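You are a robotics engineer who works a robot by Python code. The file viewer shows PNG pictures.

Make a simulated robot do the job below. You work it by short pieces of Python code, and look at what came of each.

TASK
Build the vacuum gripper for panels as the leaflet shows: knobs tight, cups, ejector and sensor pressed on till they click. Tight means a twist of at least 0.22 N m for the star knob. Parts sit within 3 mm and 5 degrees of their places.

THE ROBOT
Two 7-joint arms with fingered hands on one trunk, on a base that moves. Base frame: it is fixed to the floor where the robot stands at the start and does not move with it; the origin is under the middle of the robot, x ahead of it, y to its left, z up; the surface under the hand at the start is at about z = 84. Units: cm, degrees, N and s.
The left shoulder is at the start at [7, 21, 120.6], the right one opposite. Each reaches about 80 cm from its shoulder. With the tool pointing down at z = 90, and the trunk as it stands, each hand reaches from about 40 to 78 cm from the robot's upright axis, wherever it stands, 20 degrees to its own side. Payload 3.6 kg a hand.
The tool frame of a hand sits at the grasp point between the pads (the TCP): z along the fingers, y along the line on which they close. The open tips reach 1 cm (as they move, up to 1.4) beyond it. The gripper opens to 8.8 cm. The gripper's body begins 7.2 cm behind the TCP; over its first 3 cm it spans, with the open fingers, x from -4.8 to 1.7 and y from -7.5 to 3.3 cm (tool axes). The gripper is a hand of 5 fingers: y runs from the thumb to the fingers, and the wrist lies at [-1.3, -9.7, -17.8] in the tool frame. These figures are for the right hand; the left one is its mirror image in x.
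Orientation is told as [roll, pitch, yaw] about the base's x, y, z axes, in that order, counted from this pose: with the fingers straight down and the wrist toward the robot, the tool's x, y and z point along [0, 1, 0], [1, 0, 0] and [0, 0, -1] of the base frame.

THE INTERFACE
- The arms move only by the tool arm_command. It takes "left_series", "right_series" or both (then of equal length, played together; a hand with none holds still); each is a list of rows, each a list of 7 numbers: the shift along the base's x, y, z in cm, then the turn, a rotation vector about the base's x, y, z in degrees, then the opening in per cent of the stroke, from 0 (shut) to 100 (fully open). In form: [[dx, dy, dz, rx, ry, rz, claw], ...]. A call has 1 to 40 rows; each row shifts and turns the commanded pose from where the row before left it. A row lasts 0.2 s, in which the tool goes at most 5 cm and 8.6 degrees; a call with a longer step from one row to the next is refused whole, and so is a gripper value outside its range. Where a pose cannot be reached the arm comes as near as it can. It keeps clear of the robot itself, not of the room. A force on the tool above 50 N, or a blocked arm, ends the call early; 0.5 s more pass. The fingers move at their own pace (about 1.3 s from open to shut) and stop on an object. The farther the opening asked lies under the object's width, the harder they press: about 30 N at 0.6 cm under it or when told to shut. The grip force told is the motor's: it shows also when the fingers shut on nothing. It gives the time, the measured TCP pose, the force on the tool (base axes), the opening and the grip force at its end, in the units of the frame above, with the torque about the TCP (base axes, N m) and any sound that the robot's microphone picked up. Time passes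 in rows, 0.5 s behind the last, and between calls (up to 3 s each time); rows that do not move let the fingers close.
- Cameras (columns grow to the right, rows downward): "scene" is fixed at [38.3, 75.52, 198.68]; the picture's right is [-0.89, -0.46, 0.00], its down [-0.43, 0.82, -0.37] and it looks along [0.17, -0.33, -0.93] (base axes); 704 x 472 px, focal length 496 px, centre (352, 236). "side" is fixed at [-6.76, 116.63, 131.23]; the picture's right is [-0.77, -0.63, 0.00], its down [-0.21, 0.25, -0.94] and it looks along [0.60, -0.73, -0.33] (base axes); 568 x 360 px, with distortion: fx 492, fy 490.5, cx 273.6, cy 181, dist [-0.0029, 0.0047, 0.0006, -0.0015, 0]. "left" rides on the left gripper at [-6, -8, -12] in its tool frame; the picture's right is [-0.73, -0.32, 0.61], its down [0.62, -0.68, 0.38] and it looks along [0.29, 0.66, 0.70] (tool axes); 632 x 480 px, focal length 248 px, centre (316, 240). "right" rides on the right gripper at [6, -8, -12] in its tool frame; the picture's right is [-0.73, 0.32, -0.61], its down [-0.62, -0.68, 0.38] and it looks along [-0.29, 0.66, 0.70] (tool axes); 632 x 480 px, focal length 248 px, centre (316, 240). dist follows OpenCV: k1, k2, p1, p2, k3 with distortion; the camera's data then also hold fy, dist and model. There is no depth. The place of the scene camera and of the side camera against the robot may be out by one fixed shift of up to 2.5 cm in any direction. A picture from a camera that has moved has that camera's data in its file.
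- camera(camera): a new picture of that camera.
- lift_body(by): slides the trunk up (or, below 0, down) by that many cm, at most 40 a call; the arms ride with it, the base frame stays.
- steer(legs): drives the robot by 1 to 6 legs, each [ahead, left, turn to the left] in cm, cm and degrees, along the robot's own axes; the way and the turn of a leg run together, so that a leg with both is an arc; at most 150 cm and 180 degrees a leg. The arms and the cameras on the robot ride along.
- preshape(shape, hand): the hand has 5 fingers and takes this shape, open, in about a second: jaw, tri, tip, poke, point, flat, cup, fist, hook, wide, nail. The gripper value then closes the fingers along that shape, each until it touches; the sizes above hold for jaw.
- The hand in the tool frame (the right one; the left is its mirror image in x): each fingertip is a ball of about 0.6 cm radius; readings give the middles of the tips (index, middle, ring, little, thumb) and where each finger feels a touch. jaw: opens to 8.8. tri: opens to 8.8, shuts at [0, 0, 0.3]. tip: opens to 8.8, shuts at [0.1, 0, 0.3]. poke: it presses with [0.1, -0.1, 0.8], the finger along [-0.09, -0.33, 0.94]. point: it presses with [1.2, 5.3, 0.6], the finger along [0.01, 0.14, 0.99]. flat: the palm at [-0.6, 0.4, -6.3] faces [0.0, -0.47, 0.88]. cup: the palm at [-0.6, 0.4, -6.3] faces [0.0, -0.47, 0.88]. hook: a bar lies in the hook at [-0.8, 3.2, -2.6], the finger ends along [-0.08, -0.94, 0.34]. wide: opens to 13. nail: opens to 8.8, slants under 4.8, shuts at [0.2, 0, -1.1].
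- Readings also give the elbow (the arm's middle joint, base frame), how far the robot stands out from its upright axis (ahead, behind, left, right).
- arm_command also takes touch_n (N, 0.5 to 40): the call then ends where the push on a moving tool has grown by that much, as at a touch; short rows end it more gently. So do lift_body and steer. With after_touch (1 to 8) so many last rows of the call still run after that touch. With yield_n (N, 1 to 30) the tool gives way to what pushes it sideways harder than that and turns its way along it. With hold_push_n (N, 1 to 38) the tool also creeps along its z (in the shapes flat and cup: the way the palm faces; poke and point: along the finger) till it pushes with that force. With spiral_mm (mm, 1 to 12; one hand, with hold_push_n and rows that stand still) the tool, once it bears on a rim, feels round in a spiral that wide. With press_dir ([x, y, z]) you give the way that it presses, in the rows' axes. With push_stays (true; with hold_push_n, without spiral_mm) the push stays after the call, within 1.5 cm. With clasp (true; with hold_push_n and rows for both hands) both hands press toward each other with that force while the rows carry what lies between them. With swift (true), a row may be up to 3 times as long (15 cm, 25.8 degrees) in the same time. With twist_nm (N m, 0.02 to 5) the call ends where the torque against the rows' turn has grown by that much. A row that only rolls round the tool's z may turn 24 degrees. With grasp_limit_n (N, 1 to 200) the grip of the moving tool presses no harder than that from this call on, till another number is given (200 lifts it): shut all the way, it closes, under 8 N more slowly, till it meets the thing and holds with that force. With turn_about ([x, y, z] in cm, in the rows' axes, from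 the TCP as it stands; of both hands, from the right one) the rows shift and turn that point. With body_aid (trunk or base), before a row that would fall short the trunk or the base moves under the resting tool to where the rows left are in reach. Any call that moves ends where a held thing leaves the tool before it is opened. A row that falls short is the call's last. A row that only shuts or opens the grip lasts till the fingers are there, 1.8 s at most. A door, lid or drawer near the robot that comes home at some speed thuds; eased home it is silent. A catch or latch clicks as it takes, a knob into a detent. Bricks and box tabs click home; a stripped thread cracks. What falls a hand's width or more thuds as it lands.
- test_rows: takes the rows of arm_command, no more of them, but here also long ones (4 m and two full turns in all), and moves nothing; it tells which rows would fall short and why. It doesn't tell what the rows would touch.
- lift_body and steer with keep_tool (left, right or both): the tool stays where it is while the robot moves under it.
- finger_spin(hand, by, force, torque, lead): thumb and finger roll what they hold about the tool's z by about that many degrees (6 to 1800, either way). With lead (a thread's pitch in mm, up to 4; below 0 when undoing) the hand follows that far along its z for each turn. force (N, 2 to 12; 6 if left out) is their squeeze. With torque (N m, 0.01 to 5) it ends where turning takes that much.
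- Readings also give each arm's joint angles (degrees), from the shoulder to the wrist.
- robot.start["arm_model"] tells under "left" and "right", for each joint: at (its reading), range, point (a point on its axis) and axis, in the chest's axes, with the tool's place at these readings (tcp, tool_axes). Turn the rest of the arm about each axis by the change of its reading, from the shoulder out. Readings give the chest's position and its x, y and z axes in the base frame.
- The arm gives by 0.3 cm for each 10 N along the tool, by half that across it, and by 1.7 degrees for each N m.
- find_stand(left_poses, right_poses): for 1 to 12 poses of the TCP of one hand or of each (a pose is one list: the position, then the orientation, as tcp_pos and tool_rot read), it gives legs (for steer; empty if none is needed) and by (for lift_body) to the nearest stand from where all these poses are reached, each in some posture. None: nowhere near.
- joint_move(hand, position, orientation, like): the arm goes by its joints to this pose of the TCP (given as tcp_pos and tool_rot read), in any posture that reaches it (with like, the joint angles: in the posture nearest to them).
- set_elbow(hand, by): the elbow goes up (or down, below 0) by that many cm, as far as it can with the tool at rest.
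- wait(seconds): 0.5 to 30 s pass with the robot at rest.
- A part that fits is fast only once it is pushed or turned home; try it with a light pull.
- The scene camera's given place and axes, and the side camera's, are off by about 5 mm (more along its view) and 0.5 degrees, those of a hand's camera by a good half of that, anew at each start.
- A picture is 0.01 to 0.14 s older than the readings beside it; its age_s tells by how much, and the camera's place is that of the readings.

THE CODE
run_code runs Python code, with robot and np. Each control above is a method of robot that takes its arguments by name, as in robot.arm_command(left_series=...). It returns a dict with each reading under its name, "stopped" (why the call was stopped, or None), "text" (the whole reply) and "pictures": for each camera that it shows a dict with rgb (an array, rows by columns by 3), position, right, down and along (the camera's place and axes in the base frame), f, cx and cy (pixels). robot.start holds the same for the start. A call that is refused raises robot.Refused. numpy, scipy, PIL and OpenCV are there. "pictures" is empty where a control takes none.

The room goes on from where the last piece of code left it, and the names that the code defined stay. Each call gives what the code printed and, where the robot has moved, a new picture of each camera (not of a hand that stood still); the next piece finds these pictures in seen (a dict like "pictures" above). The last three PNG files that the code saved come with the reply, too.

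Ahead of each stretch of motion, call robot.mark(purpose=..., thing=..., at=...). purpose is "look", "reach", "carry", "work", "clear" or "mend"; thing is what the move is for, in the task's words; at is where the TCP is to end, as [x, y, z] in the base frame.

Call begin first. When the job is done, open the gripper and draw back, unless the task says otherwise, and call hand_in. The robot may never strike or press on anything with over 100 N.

Request:
begin()

```text
The code runs in /workdir/runs/start0.
time_s: 0.0
left_tcp_pos: [40.83, 39.52, 113.44]
left_tool_rot: [-0.1, 0.1, -0.1]
left_wrist_force: [-0.5, -0.3, -0.9]
left_ft_torque: [0.03, -0.03, -0.01]
left_width: 8.77
left_grip_force: 0.0
left_shape: jaw
left_fingertips: [[-0.58, 4.86, 0.22], [0.83, 4.95, 0.31], [2.35, 5.01, 0.0], [3.63, 4.76, -1.58], [-0.01, -5.0, 0.08]]
left_joint angles: [-48.5, 82.9, 74.3, 125.0, 83.0, -81.0, 28.5]
left_elbow: [6.62, 51.9, 119.32]
right_tcp_pos: [56.93, -1.57, 115.2]
right_tool_rot: [0.1, 0.1, 0.0]
right_wrist_force: [0.4, 0.7, 0.2]
right_ft_torque: [0.0, 0.01, 0.02]
right_width: 8.78
right_grip_force: 0.0
right_shape: jaw
right_fingertips: [[0.46, 4.89, 0.22], [-0.85, 4.97, 0.25], [-2.36, 5.04, 0.07], [-3.56, 4.79, -1.61], [0.02, -5.08, 0.1]]
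right_joint angles: [110.4, 21.6, -93.9, 92.8, -106.1, 80.9, -106.9]
right_elbow: [34.59, -29.79, 130.97]
trunk travel left (down, up): [-74.2, 19.8]
robot x, y, heading: [0.14, -0.23, 0.2]
stands out: [63.2, 26.7, 58.4, 35.6]
chest position: [0.28, 0.15, 120.55]
chest axes: [[1.0, 0.0, -0.0024], [0.0, 1.0, -0.0014], [0.0024, 0.0014, 1.0]]
at 0 s; pictures: scene, right, left, side
```

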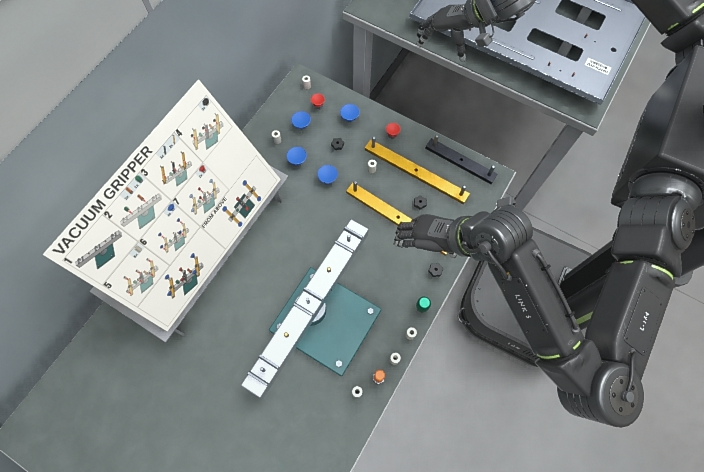

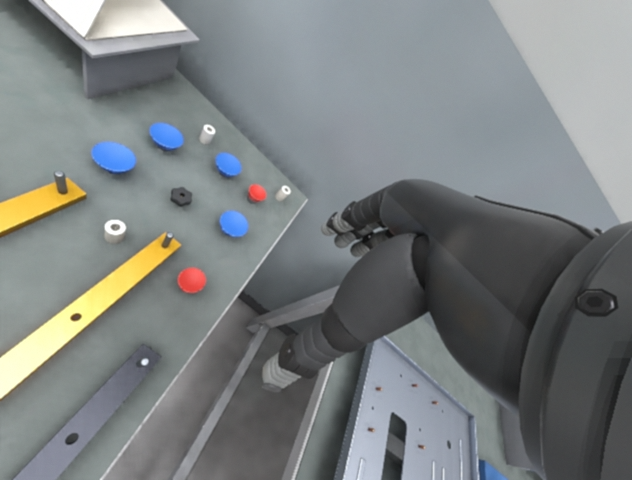

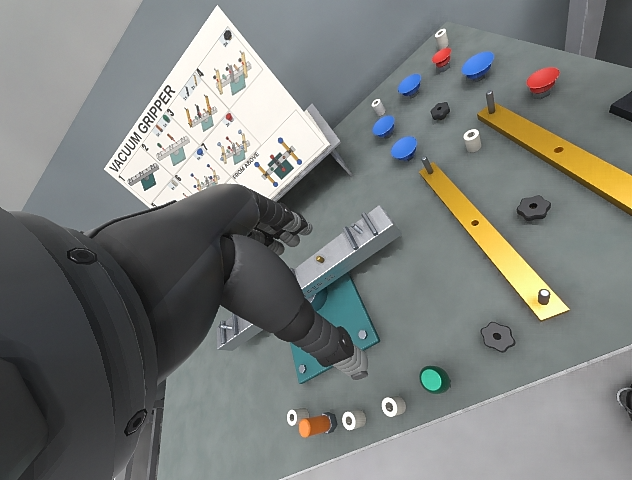

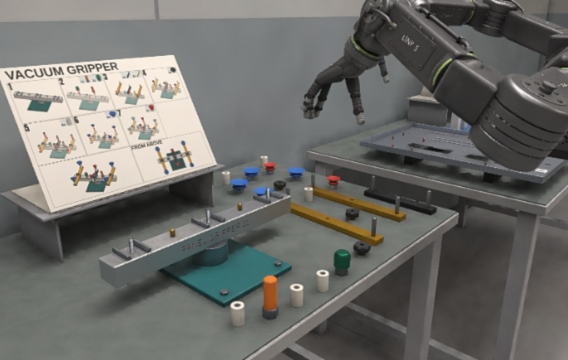

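```python
from PIL import Image
import cv2, os
S=robot.start
print(S.keys())
for k,p in S['pictures'].items():
    print(k,{a:(np.round(b,3).tolist() if a!='rgb' else b.shape) for a,b in p.items() if not isinstance(b,str)})
def crop(p,box,s,name):
    rgb=p['rgb'] if isinstance(p,dict) else p
    im=Image.fromarray(rgb).crop(box)
    im=im.resize((int(im.width*s),int(im.height*s)),Image.LANCZOS)
    im.save(name); return im
P=S['pictures']
crop(P['scene'],(30,70,300,345),4.5,'a.png')
crop(P['side'],(0,45,230,225),5,'b.png')
crop(P['left'],(95,0,345,215),5,'c.png')
print(S['arm_model'])
print(os.listdir('.'))
```

```text
dict_keys(['stopped', 'text', 'time_s', 'left_tcp_pos', 'left_tool_rot', 'left_wrist_force', 'left_ft_torque', 'left_width', 'left_grip_force', 'left_shape', 'left_fingertips', 'left_joint angles', 'left_elbow', 'right_tcp_pos', 'right_tool_rot', 'right_wrist_force', 'right_ft_torque', 'right_width', 'right_grip_force', 'right_shape', 'right_fingertips', 'right_joint angles', 'right_elbow', 'trunk travel left (down, up)', 'robot x, y, heading', 'stands out', 'chest position', 'chest axes', 'pictures', 'arm_model'])
scene {'position': [38.3, 75.52, 198.68], 'right': [-0.886, -0.464, 0.0], 'down': [-0.431, 0.822, -0.372], 'along': [0.172, -0.329, -0.928], 'f': 495.9, 'cx': 352.0, 'cy': 236.0, 'age_s': 0.027, 'rgb': (472, 704, 3)}
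right {'position': [48.87, 4.42, 127.09], 'right': [0.324, -0.725, 0.608], 'down': [-0.681, -0.625, -0.382], 'along': [0.657, -0.291, -0.696], 'f': 248.2, 'cx': 316.0, 'cy': 240.0, 'age_s': 0.026, 'rgb': (480, 632, 3)}
left {'position': [32.94, 33.62, 125.43], 'right': [-0.323, -0.727, -0.606], 'down': [-0.681, 0.623, -0.384], 'along': [0.657, 0.288, -0.696], 'f': 248.2, 'cx': 316.0, 'cy': 240.0, 'age_s': 0.02, 'rgb': (480, 632, 3)}
side {'position': [-6.76, 116.63, 131.23], 'right': [-0.774, -0.633, 0.0], 'down': [-0.208, 0.254, -0.945], 'along': [0.598, -0.731, -0.328], 'f': 492.0, 'cx': 273.6, 'cy': 181.0, 'fy': 490.5, 'dist': [-0.003, 0.005, 0.001, -0.002, 0.0], 'age_s': 0.043, 'rgb': (360, 568, 3)}
{'left': {'at': [-48.54, 82.95, 74.27, 125.0, 82.97, -81.02, 28.5], 'range': [[-66.0, 170.0], [-23.0, 147.0], [-147.0, 147.0], [2.0, 144.0], [-164.0, 164.0], [-81.0, 81.0], [-172.0, 172.0]], 'point': [[6.72, 14.07, 0.05], [6.72, 20.86, 0.06], [5.87, 30.0, -0.68], [6.5, 51.66, -1.14], [15.09, 49.81, 3.11], [30.65, 40.45, 11.02], [33.97, 40.45, 6.64]], 'axis': [[0.0, -1.0, -0.0014], [0.6639, 0.001, -0.7478], [0.0918, -0.9925, 0.0802], [0.4378, -0.0321, -0.8985], [-0.7853, 0.473, -0.3995], [-0.3809, -0.8778, -0.2905], [-0.6047, -0.0011, 0.7964]], 'slides': [False, False, False, False, False, False, False], 'tcp': [40.4, 39.21, -6.73], 'tool_axes': [[0.0009, 1.0, 0.0021], [1.0, -0.0009, 0.0037], [0.0037, 0.0021, -1.0]]}, 'right': {'at': [110.43, 21.56, -93.94, 92.79, -106.12, 80.9, -106.93], 'range': [[-66.0, 170.0], [-23.0, 147.0], [-147.0, 147.0], [2.0, 144.0], [-164.0, 164.0], [-81.0, 81.0], [-172.0, 172.0]], 'point': [[6.72, -14.4, 0.01], [6.72, -21.19, 0.0], [14.73, -24.58, 3.0], [34.5, -29.78, 10.2], [40.11, -21.91, 11.62], [46.53, -3.21, 12.6], [49.86, -3.2, 8.22]], 'axis':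 [[0.0, -1.0, -0.0014], [0.3513, 0.0013, -0.9363], [0.8708, -0.3679, 0.3262], [-0.3268, 0.0627, 0.943], [0.3246, 0.9446, 0.0497], [-0.762, 0.2922, -0.5779], [0.6047, 0.0016, -0.7965]], 'slides': [False, False, False, False, False, False, False], 'tcp': [56.29, -1.91, -5.14], 'tool_axes': [[-0.0001, 1.0, 0.0019], [1.0, 0.0001, 0.0036], [0.0036, 0.0019, -1.0]]}}
['now.json', '.link', '.new', 'a.png', '.mark', 'c.png', '.shown', 'printed.txt', 'pics', 'b.png']
at 0 s; pictures: a.png, b.png, c.png
```

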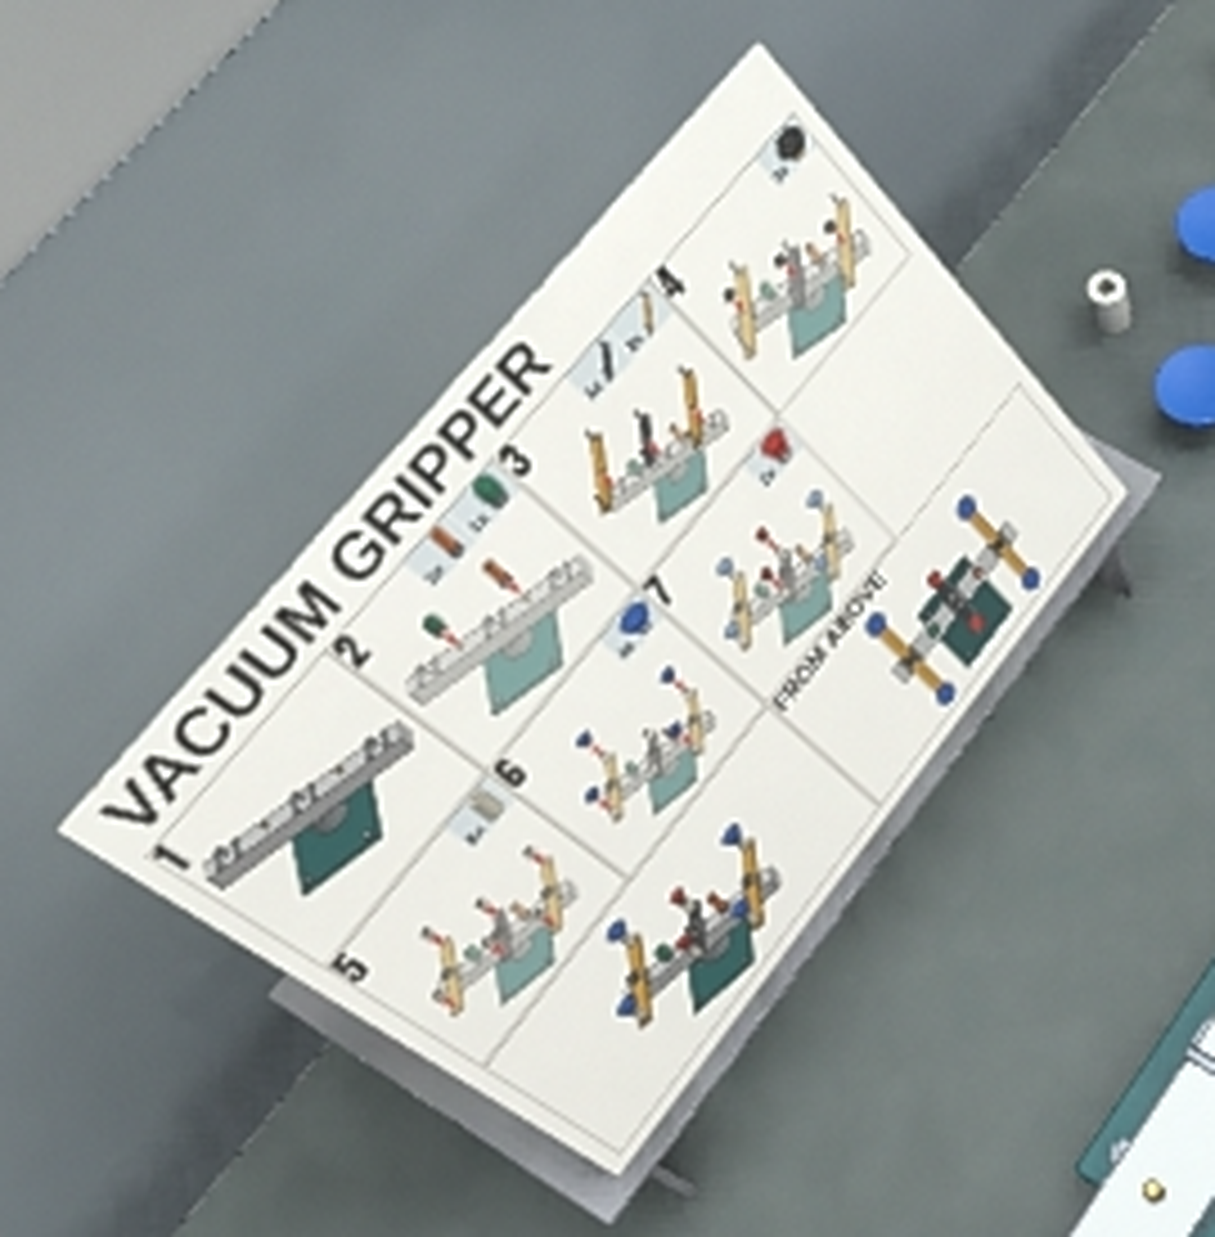

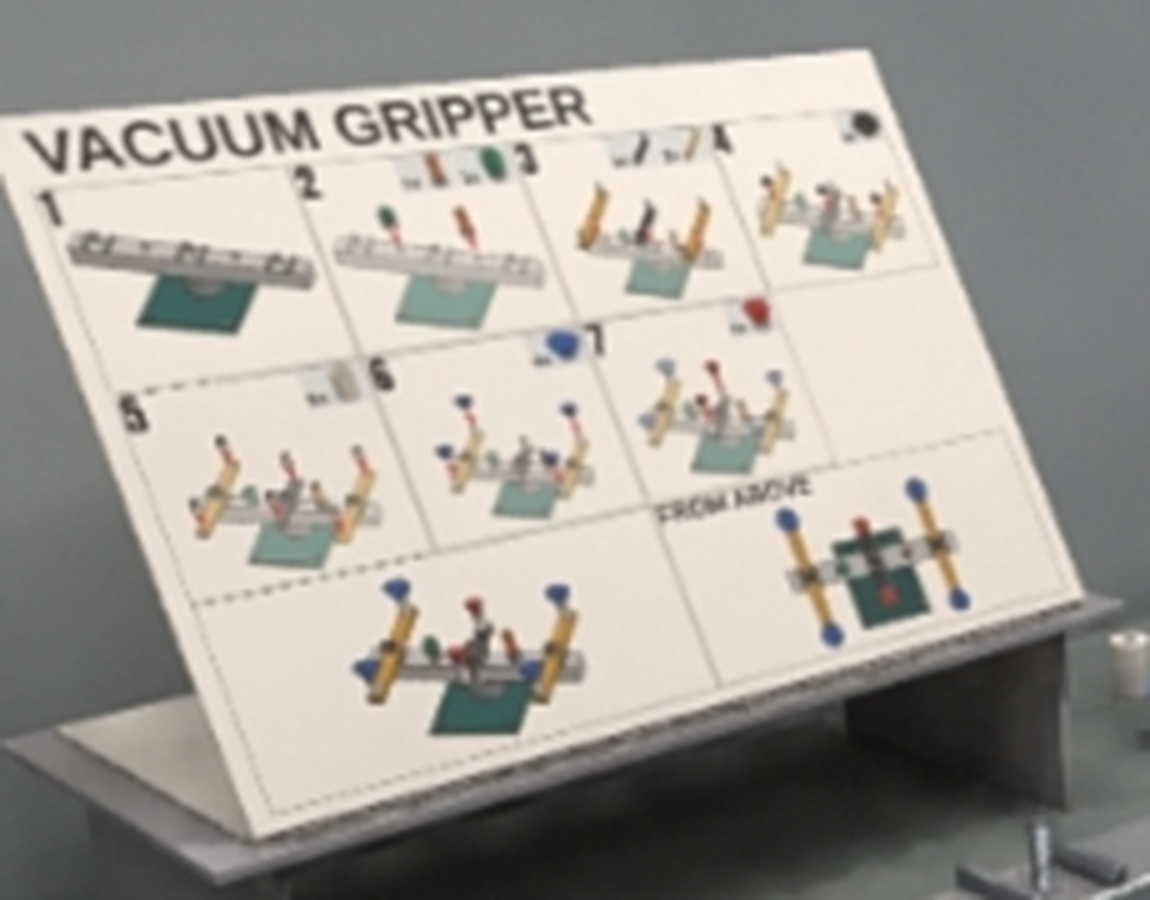

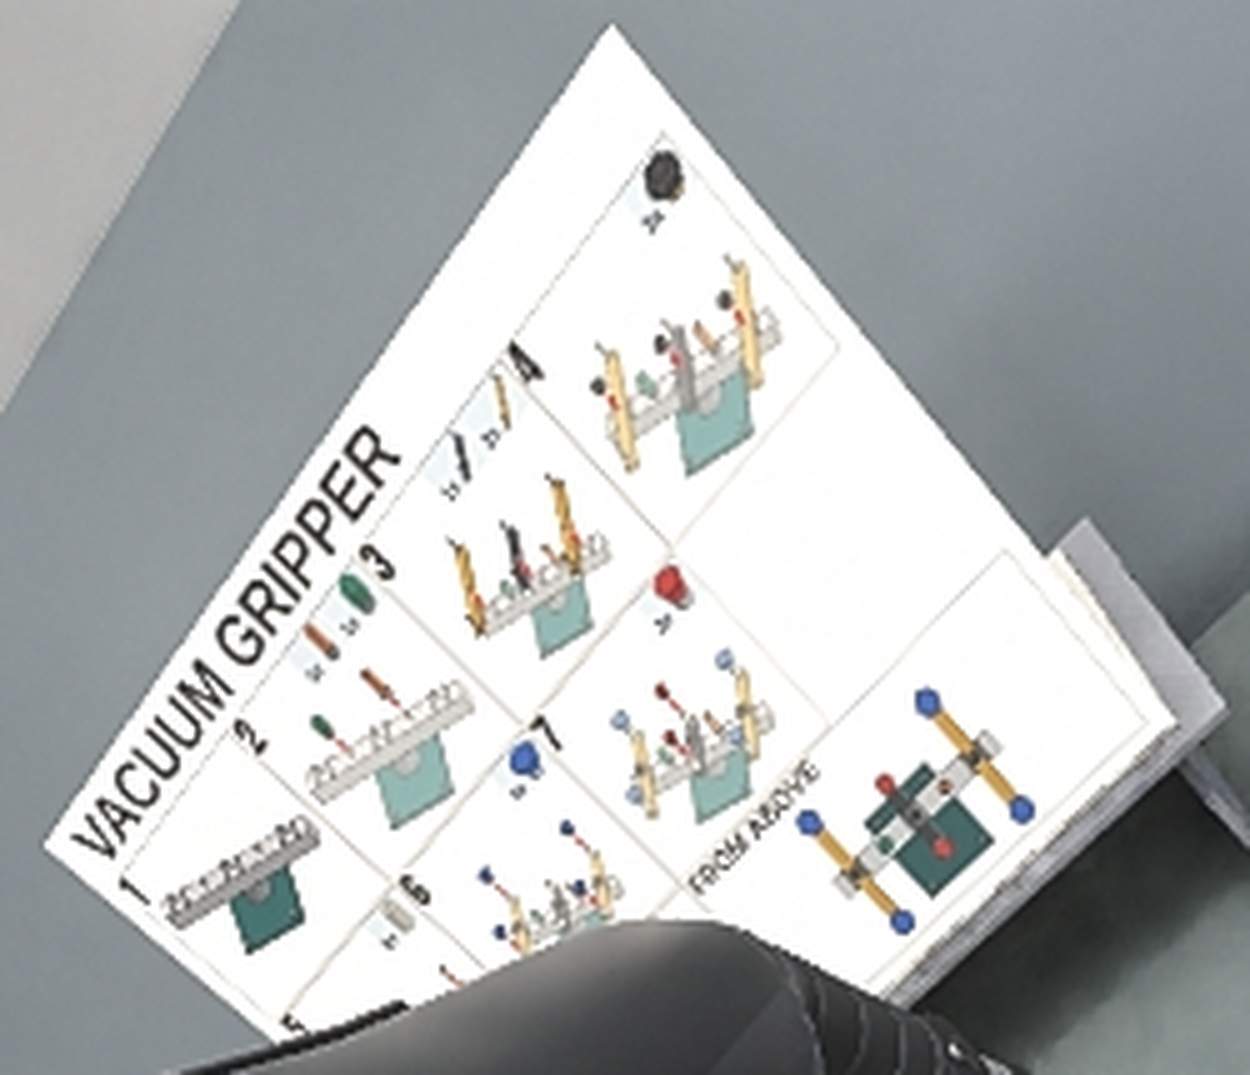

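```python
def avg(cam,n=6):
    ps=[robot.camera(camera=cam)['pictures'][cam] for i in range(n)]
    p=dict(ps[-1]); p['rgb']=np.mean([q['rgb'].astype(float) for q in ps],0).round().astype(np.uint8); return p
A0={c:avg(c) for c in ['scene','side','left','right']}
def rect(p,quad,W,H,name):
    M=cv2.getPerspectiveTransform(np.float32(quad),np.float32([[0,0],[W,0],[W,H],[0,H]]))
    im=cv2.warpPerspective(p['rgb'],M,(W,H),flags=cv2.INTER_CUBIC)
    Image.fromarray(im).save(name)
rect(A0['scene'],[(42.5,254),(198,79),(280.5,179),(167.5,331)],1500,1100,'a.png')
crop(A0['scene'],(230,50,530,410),3.6,'b.png')
crop(A0['side'],(80,135,480,340),3.6,'c.png')
```

```text
at 0 s; pictures: a.png, b.png, c.png
```

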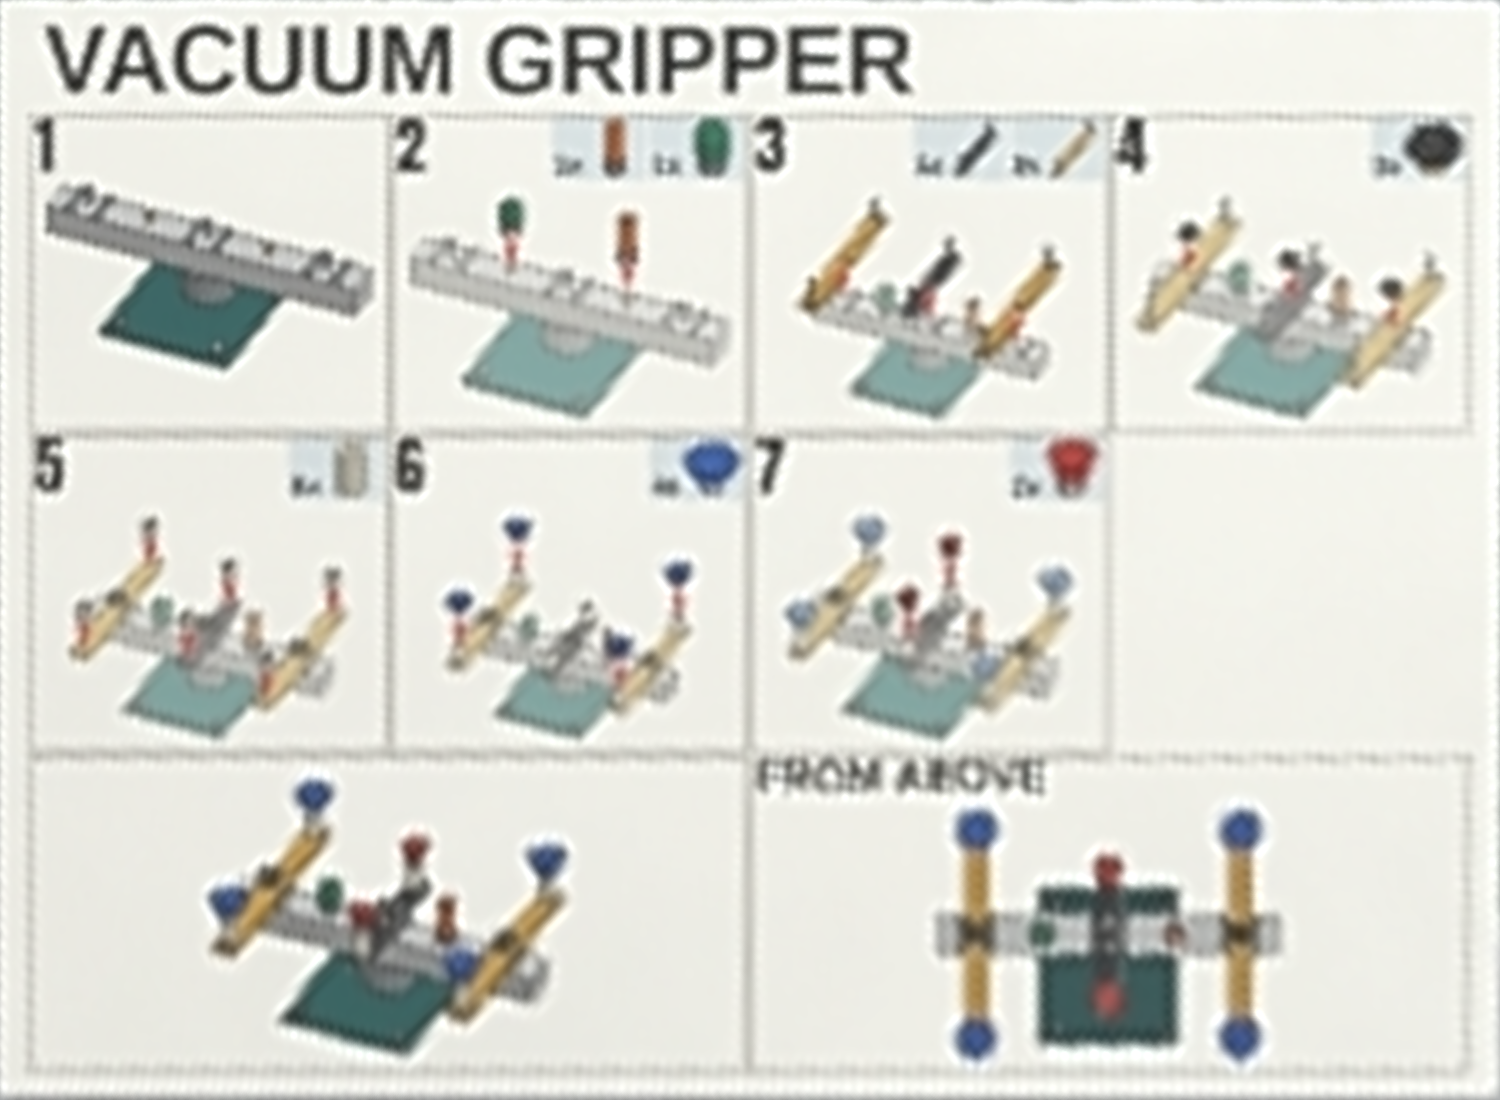

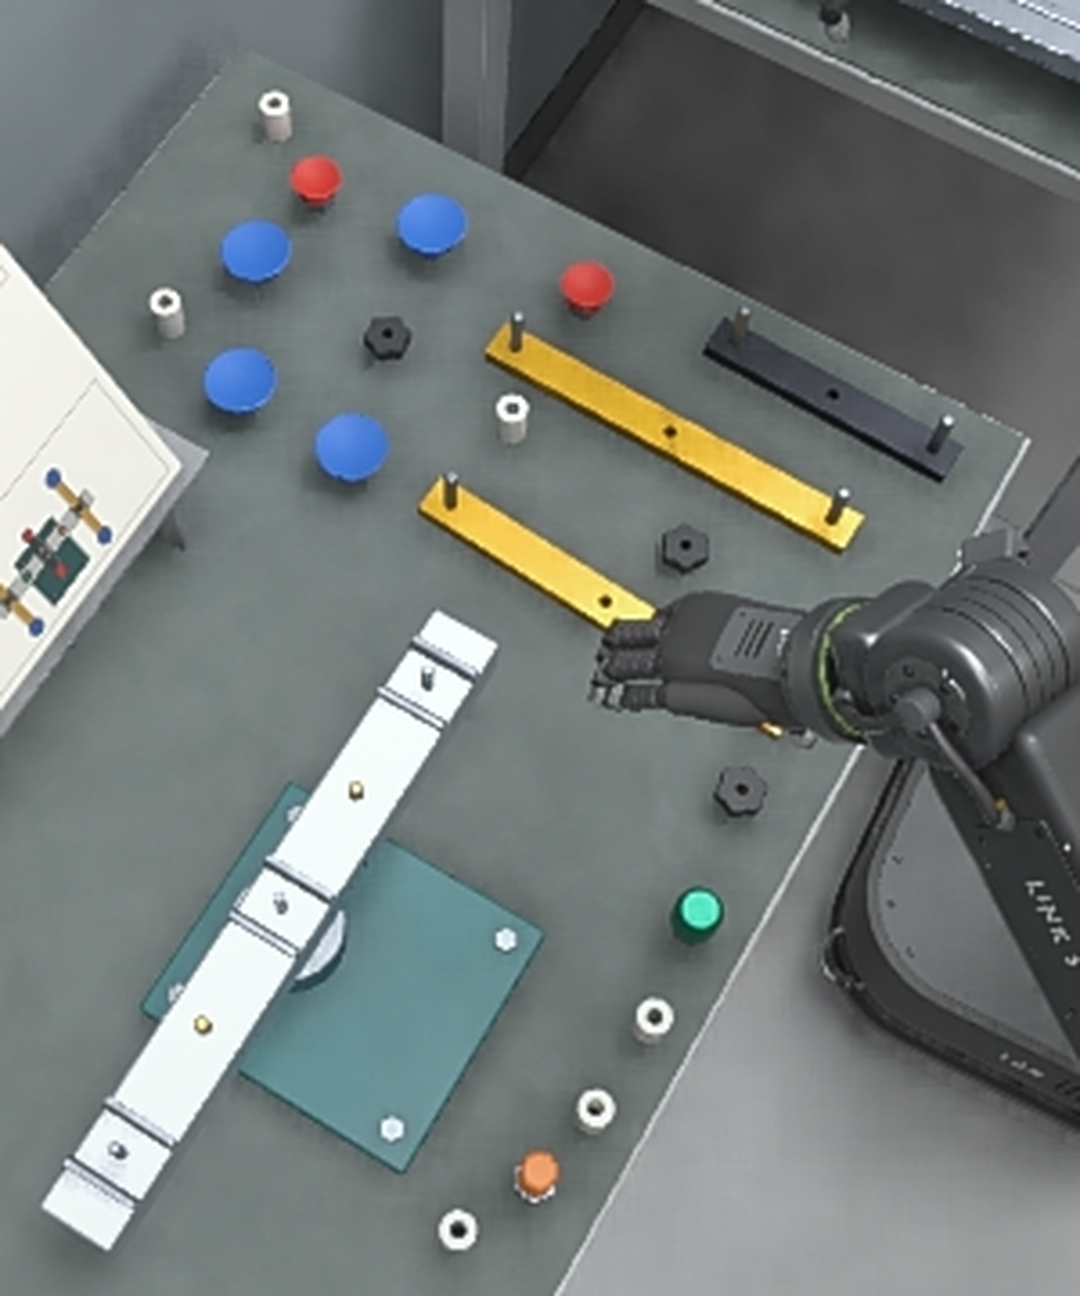

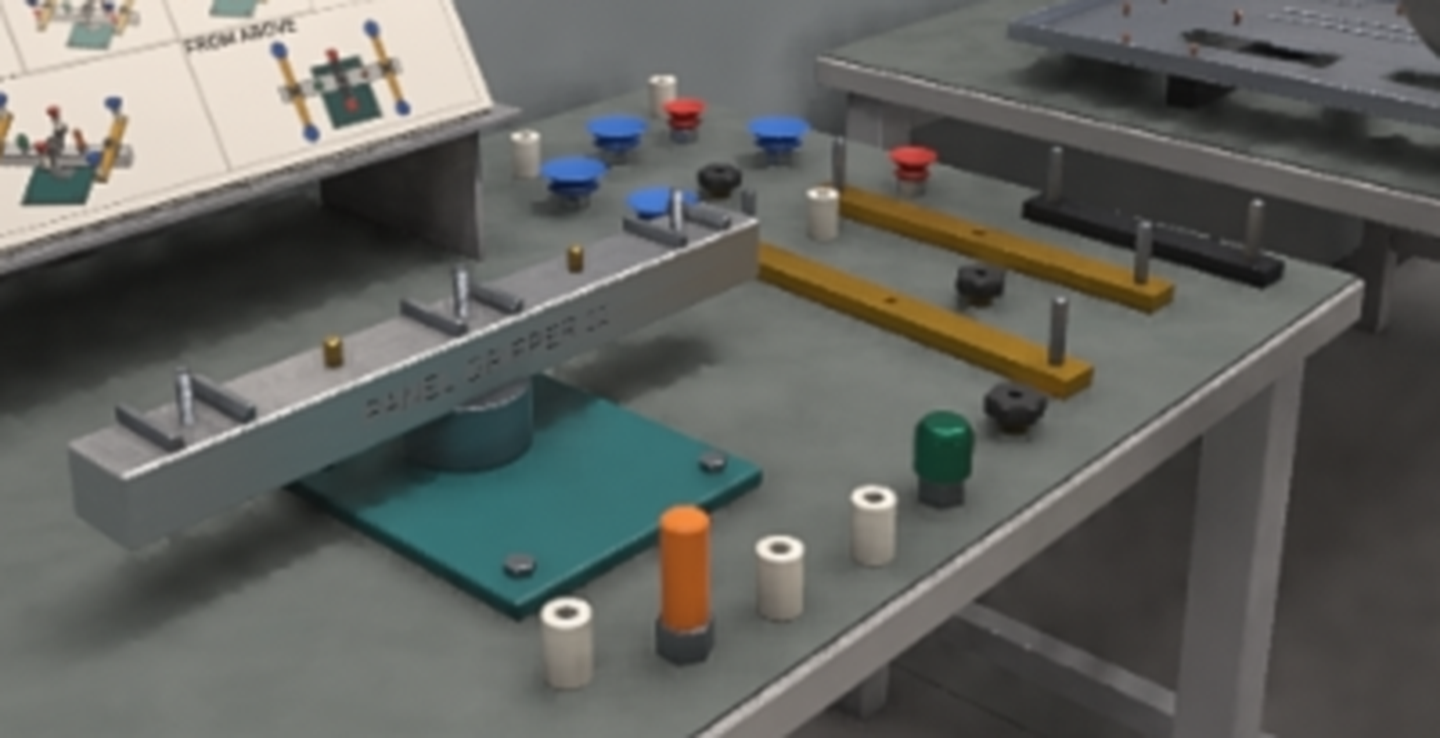

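```python
crop(A0['left'],(360,10,632,230),5,'a.png')
crop(A0['left'],(200,180,600,460),3.6,'b.png')
crop(A0['right'],(0,100,330,480),3.4,'c.png')
```

```text
at 0 s; pictures: a.png, b.png, c.png
```

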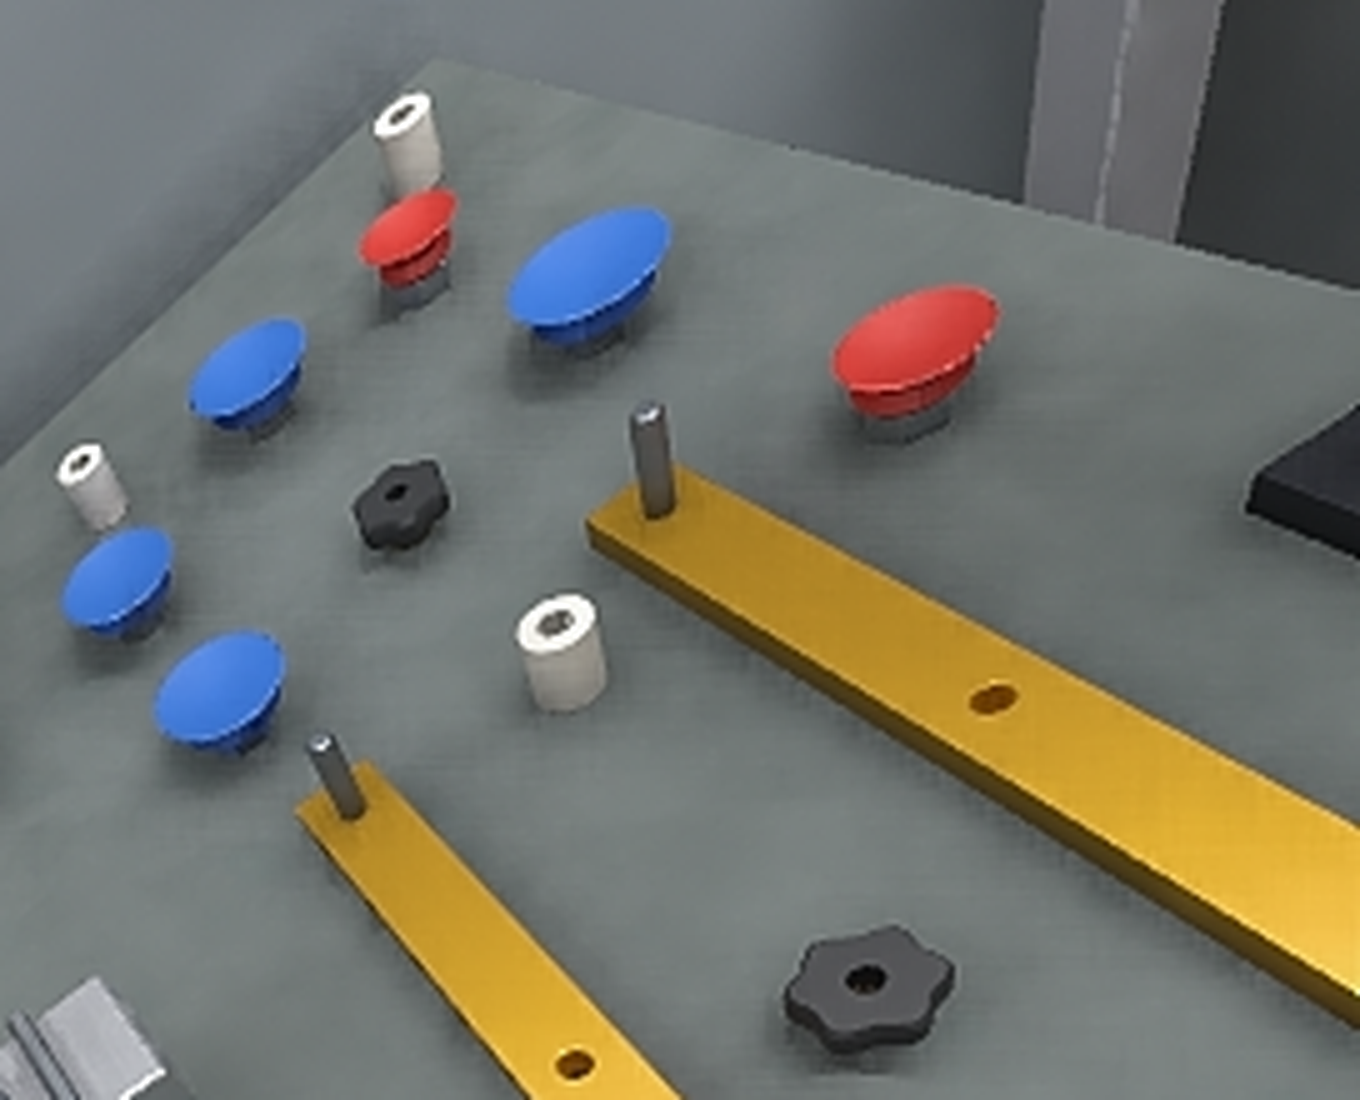

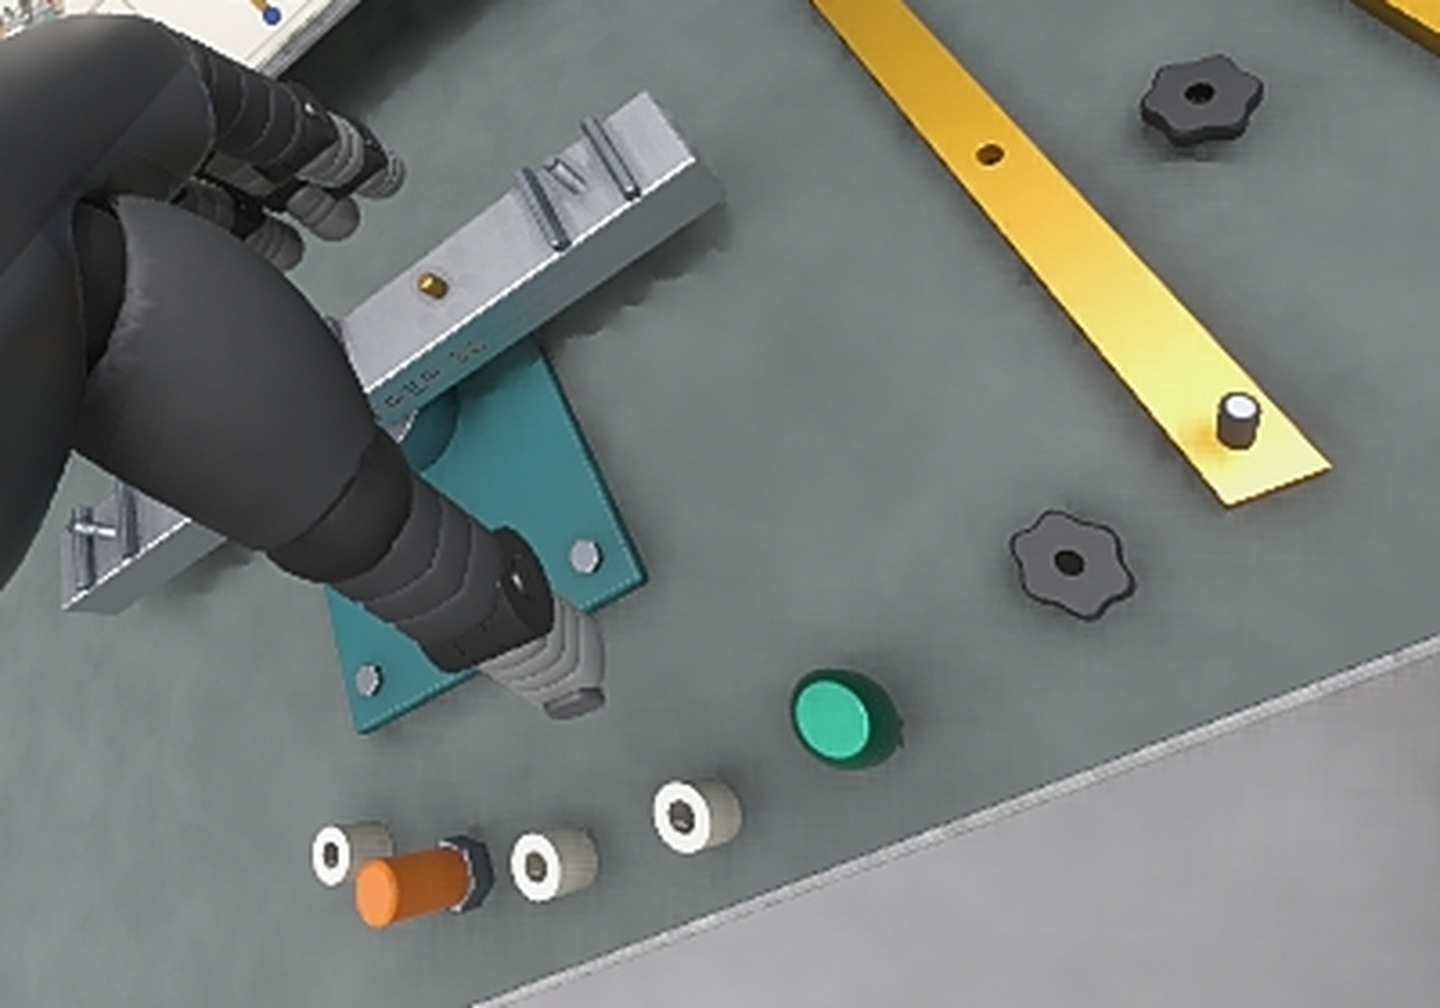

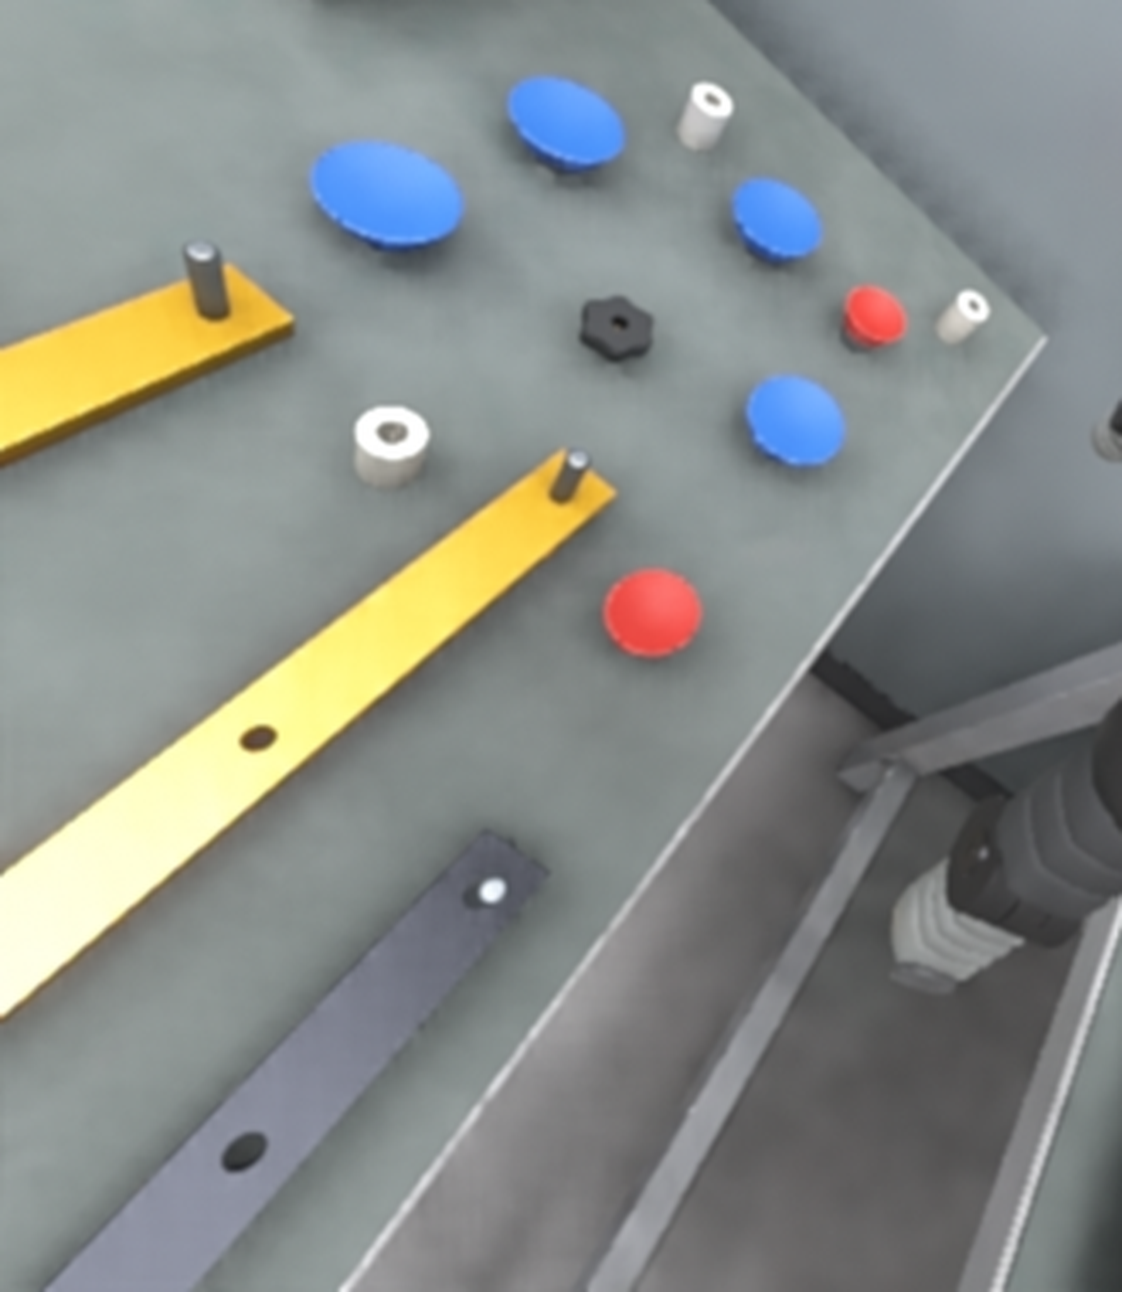

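```python
from scipy.spatial.transform import Rotation as Rot
from scipy.optimize import least_squares
np.set_printoptions(precision=2,suppress=True,linewidth=160)
def cv(d,x0,y0,s): return {k:(x0+v[0]/s,y0+v[1]/s) for k,v in d.items()}
ob={}
ob['scene']=cv(dict(s1=(274,102),s2=(165,301),s3=(512,408),s4=(654,1017),s5=(595,1109),s6=(458,1230),r1=(316,178),r2=(587,285),b1=(432,223),b2=(255,250),b3=(239,379),b4=(351,446),k1=(387,334),k2=(685,545),k3=(741,789),Ah=(605,601),Af=(450,478),Bh=(670,432),Bf=(517,317),Bn=(842,493),Ch=(832,394),Cf=(743,312),Cn=(947,420),gr=(700,911),og=(540,1168),nR=(356,788),nL=(202,1024),tR=(427,672),tM=(279,899),tL=(115,1150),bo1=(505,938),bo2=(391,1128),cRf=(440,610),cRn=(497,646),cLf=(42,1208),cLn=(108,1249),tab=(1028,436)),230,50,3.6)
ob['left']=cv(dict(s1=(403,115),s2=(81,463),s3=(556,622),r1=(408,227),r2=(916,337),b1=(590,265),b2=(248,369),b3=(118,577),b4=(220,686),k1=(397,492),k2=(865,979),Af=(321,742),Ah=(574,1064),Bf=(648,411),Bh=(993,698)),360,10,5)
ob['left'].update(cv(dict(k3=(1069,563),An=(1240,406),gr=(832,718),s4=(682,817),s5=(536,866),s6=(331,855),og=(376,893),bo1=(586,556),bo2=(368,680),nR=(426,280),tR=(553,165),tL=(76,528),cRf=(646,92),cRn=(695,158),cLn=(63,607)),200,180,3.6))
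ob['right']=cv(dict(b4=(387,192),b3=(566,121),s2=(712,99),b2=(777,217),r1=(875,314),s1=(972,305),b1=(795,419),k1=(619,322),s3=(392,432),Af=(201,250),Bf=(577,459),r2=(652,611),Bh=(258,738),Cf=(492,890),Ch=(244,1151)),0,100,3.4)
ob['side']=cv(dict(s1=(662,79),s2=(526,135),s3=(822,192),s4=(874,496),s5=(780,548),s6=(567,611),r1=(684,105),r2=(913,154),b1=(779,125),b2=(617,125),b3=(573,167),k1=(719,170),k2=(980,272),k3=(1015,394),An=(1060,300),Ah=(890,300),Af=(749,192),Bh=(979,232),Bf=(839,141),Bn=(1144,224),Cf=(1056,149),Cn=(1257,202),gr=(944,421),og=(685,515),nR=(575,249),nL=(333,341),tR=(677,191),tM=(461,268),tL=(184,372),bo1=(712,459),bo2=(519,562),cRn=(759,220),cLn=(126,476),cLf=(70,446),tab=(1362,283)),80,135,3.6)
def camR(p): return np.array([p['right'],p['down'],p['along']],float)
def adj(p,d):
    # d: 6-vector, shift (cm) and rotvec (deg) in the camera's own axes
    q=dict(p); R=camR(p)
    q['position']=np.array(p['position'])+R.T@d[:3]
    R2=Rot.from_rotvec(np.radians(d[3:6])).as_matrix().T@R
    q['right'],q['down'],q['along']=R2; return q
def proj(p,X):
    X=np.atleast_2d(np.array(X,float)); c=(X-np.array(p['position']))@camR(p).T
    x=c[:,0]/c[:,2]; y=c[:,1]/c[:,2]
    if 'dist' in p:
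        k1,k2,p1,p2,k3=p['dist']; r2=x*x+y*y; g=1+k1*r2+k2*r2*r2+k3*r2**3
        x,y=x*g+2*p1*x*y+p2*(r2+2*x*x), y*g+p1*(r2+2*y*y)+2*p2*x*y
    return np.squeeze(np.stack([p['cx']+p['f']*x,p['cy']+p.get('fy',p['f'])*y],1))
def ray(p,uv):
    d=camR(p).T@np.array([(uv[0]-p['cx'])/p['f'],(uv[1]-p['cy'])/p.get('fy',p['f']),1]); return np.array(p['position']),d/np.linalg.norm(d)
def onz(p,uv,z):
    o,d=ray(p,uv); return o+d*(z-o[2])/d[2]
def tri(lst):
    A=np.zeros((3,3));b=np.zeros(3)
    for p,uv in lst:
        o,d=ray(p,uv); M=np.eye(3)-np.outer(d,d); A+=M;b+=M@o
    return np.linalg.solve(A,b)
names=sorted({k for c in ob for k in ob[c]}); cams=['scene','side','left','right']
X0=np.array([tri([(A0[c],ob[c][k]) for c in cams if k in ob[c]]) for k in names])
groups=[['s1','s2','s3','s4','s5','s6'],['b1','b2','b3','b4'],['r1','r2'],['k1','k2','k3'],['Ah','Bh','Ch'],['Af','An','Bf','Bn'],['Cf','Cn'],['tR','tM','tL'],['nR','nL'],['cRf','cRn','cLf','cLn'],['bo1','bo2']]
def unpack(x):
    sh=x[:3]; C={}
    for i,c in enumerate(cams):
        q=adj(A0[c],x[3+6*i:9+6*i])
        if i<2: q['position']=q['position']+sh
        C[c]=q
    return C,dict(zip(names,x[27:].reshape(-1,3)))
def res(x):
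    C,X=unpack(x); r=[x[:3]/1.5]
    for i,c in enumerate(cams):
        d=x[3+6*i:9+6*i]; r.append(d/(np.array([.4,.4,.7,.4,.4,.4]) if i<2 else np.array([.2,.2,.3,.25,.25,.25])))
        ks=list(ob[c]); r.append(((proj(C[c],[X[k] for k in ks])-np.array([ob[c][k] for k in ks]))/0.4).ravel())
    for g in groups:
        z=np.array([X[k][2] for k in g]); r.append((z-z.mean())/0.03)
    return np.concatenate(r)
sol=least_squares(res,np.r_[np.zeros(27),X0.ravel()],loss='soft_l1')
C0,W=unpack(sol.x)
print(sol.x[:3]);print(sol.x[3:27].reshape(4,6))
for k in names: print(k,W[k],{c:np.round(proj(C0[c],W[k])-ob[c][k],1).tolist() for c in cams if k in ob[c]})
```

```text
[ 0.1  -0.16  0.98]
[[ 0.06  0.03  0.01 -0.12  0.05 -0.22]
 [-0.05 -0.09  0.08 -0.02  0.1   0.19]
 [ 0.01  0.04 -0.44 -0.04  0.02  0.06]
 [-0.02 -0.06  0.44  0.08  0.07  0.1 ]]
Af [64.62 23.43 89.57] {'scene': [-0.0, -0.3], 'side': [-0.3, -0.1], 'left': [-0.1, 0.0], 'right': [-0.1, 0.2]}
Ah [51.48 25.14 85.45] {'scene': [-0.2, 0.3], 'side': [-0.2, -0.1], 'left': [0.2, -0.0]}
An [38.38 26.82 89.57] {'side': [-0.2, 0.0], 'left': [0.1, 0.0]}
Bf [66.36  9.65 89.57] {'scene': [0.1, -0.1], 'side': [0.1, -0.6], 'left': [-0.1, 0.5], 'right': [0.1, 0.0]}
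Bh [53.19 10.77 85.45] {'scene': [-0.1, 0.0], 'side': [-0.1, 0.0], 'left': [0.2, -0.1], 'right': [-0.1, -0.2]}
Bn [40.08 11.85 89.57] {'scene': [0.0, -0.0], 'side': [-0.0, 0.0]}
Cf [52.12  1.61 89.6 ] {'scene': [0.3, -0.2], 'side': [0.1, 0.2], 'right': [-0.1, -0.2]}
Ch [43.95  2.37 85.45] {'scene': [0.1, 0.3], 'right': [0.1, -0.0]}
Cn [35.83  3.11 89.61] {'scene': [-0.0, -0.0], 'side': [0.0, 0.0]}
b1 [76.37  3.9  87.19] {'scene': [0.0, 0.0], 'side': [-0.0, 0.1], 'left': [-0.2, 0.2], 'right': [0.2, 0.3]}
b2 [86.92 12.19 87.18] {'scene': [0.1, -0.0], 'side': [0.0, 0.1], 'left': [-0.1, -0.2], 'right': [-0.1, -0.1]}
b3 [82.33 22.39 87.18] {'scene': [0.2, 0.1], 'side': [0.2, 0.3], 'left': [-0.1, -0.2], 'right': [0.1, -0.4]}
b4 [72.54 23.38 87.18] {'scene': [0.2, 0.0], 'left': [-0.1, 0.1], 'right': [0.1, -0.0]}
bo1 [46.71 49.77 85.72] {'scene': [0.1, 0.4], 'side': [0.2, -0.1], 'left': [-0.1, -0.2]}
bo2 [47.54 63.77 85.72] {'scene': [0.0, 0.3], 'side': [0.1, 0.1], 'left': [-0.0, -0.3]}
cLf [62.55 77.79 92.96] {'scene': [-0.0, 0.2], 'side': [0.0, -0.3]}
cLn [58.03 77.89 92.97] {'scene': [0.1, -0.0], 'side': [-0.3, -0.1], 'left': [0.6, 0.2]}
cRf [59.95 34.12 92.97] {'scene': [-0.7, 0.3], 'left': [0.5, -0.0]}
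cRn [55.42 34.39 92.96] {'scene': [0.1, -0.4], 'side': [-0.3, -0.2], 'left': [0.0, 0.3]}
gr [36.45 42.93 88.56] {'scene': [-0.2, -0.4], 'side': [0.1, 0.1], 'left': [-0.1, 0.1]}
k1 [75.1  13.48 86.23] {'scene': [-0.1, -0.2], 'side': [0.0, -0.2], 'left': [0.1, 0.1], 'right': [-0.1, -0.0]}
k2 [48.31 18.96 86.24] {'scene': [-0.2, 0.2], 'side': [-0.0, 0.0], 'left': [0.1, -0.1]}
k3 [37.39 33.54 86.24] {'scene': [-0.0, 0.2], 'side': [-0.0, -0.1], 'left': [0.1, -0.1]}
nL [59.56 64.54 94.33] {'scene': [-0.0, -0.0], 'side': [0.0, 0.1]}
nR [58.6  47.55 94.32] {'scene': [-0.2, -0.1], 'side': [0.1, -0.1], 'left': [-0.0, 0.1]}
og [38.26 62.25 91.05] {'scene': [-0.0, 0.3], 'side': [0.4, 0.0], 'left': [-0.1, -0.2]}
r1 [86.12  4.4  87.2 ] {'scene': [-0.1, -0.1], 'side': [0.1, 0.0], 'left': [0.1, 0.0], 'right': [-0.1, -0.2]}
r2 [63.65  3.3  87.21] {'scene': [0.1, -0.3], 'side': [0.0, 0.1], 'left': [-0.2, -0.0], 'right': [-0.0, 0.2]}
s1 [92.33 -0.03 87.42] {'scene': [-0.1, 0.3], 'side': [0.1, -0.1], 'left': [-0.1, -0.1], 'right': [0.0, 0.1]}
s2 [90.48 19.36 87.43] {'scene': [-0.1, 0.0], 'side': [-0.2, -0.0], 'left': [0.1, -0.1], 'right': [-0.1, 0.2]}
s3 [63.81 15.42 87.42] {'scene': [-0.2, 0.0], 'side': [0.1, 0.1], 'left': [-0.0, -0.0], 'right': [-0.0, 0.0]}
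s4 [36.07 50.17 87.42] {'scene': [0.0, -0.1], 'side': [-0.1, 0.0], 'left': [-0.0, 0.0]}
s5 [36.88 56.97 87.41] {'scene': [0.0, -0.2], 'side': [-0.1, -0.2], 'left': [-0.1, 0.2]}
s6 [41.04 67.28 87.43] {'scene': [-0.0, -0.0], 'side': [-0.0, 0.1], 'left': [0.1, 0.0]}
tL [59.99 73.05 95.63] {'scene': [0.2, -0.2], 'side': [-0.0, 0.3], 'left': [-0.6, -0.1]}
tM [59.03 56.09 95.64] {'scene': [0.0, -0.2], 'side': [-0.1, 0.6]}
tR [58.   39.12 95.63] {'scene': [0.2, 0.1], 'side': [0.0, -0.1], 'left': [-0.1, -0.1]}
tab [29.84 -2.64 83.21] {'scene': [0.0, -0.0], 'side': [-0.0, 0.0]}
at 0 s; pictures: none, as the robot has not moved
```

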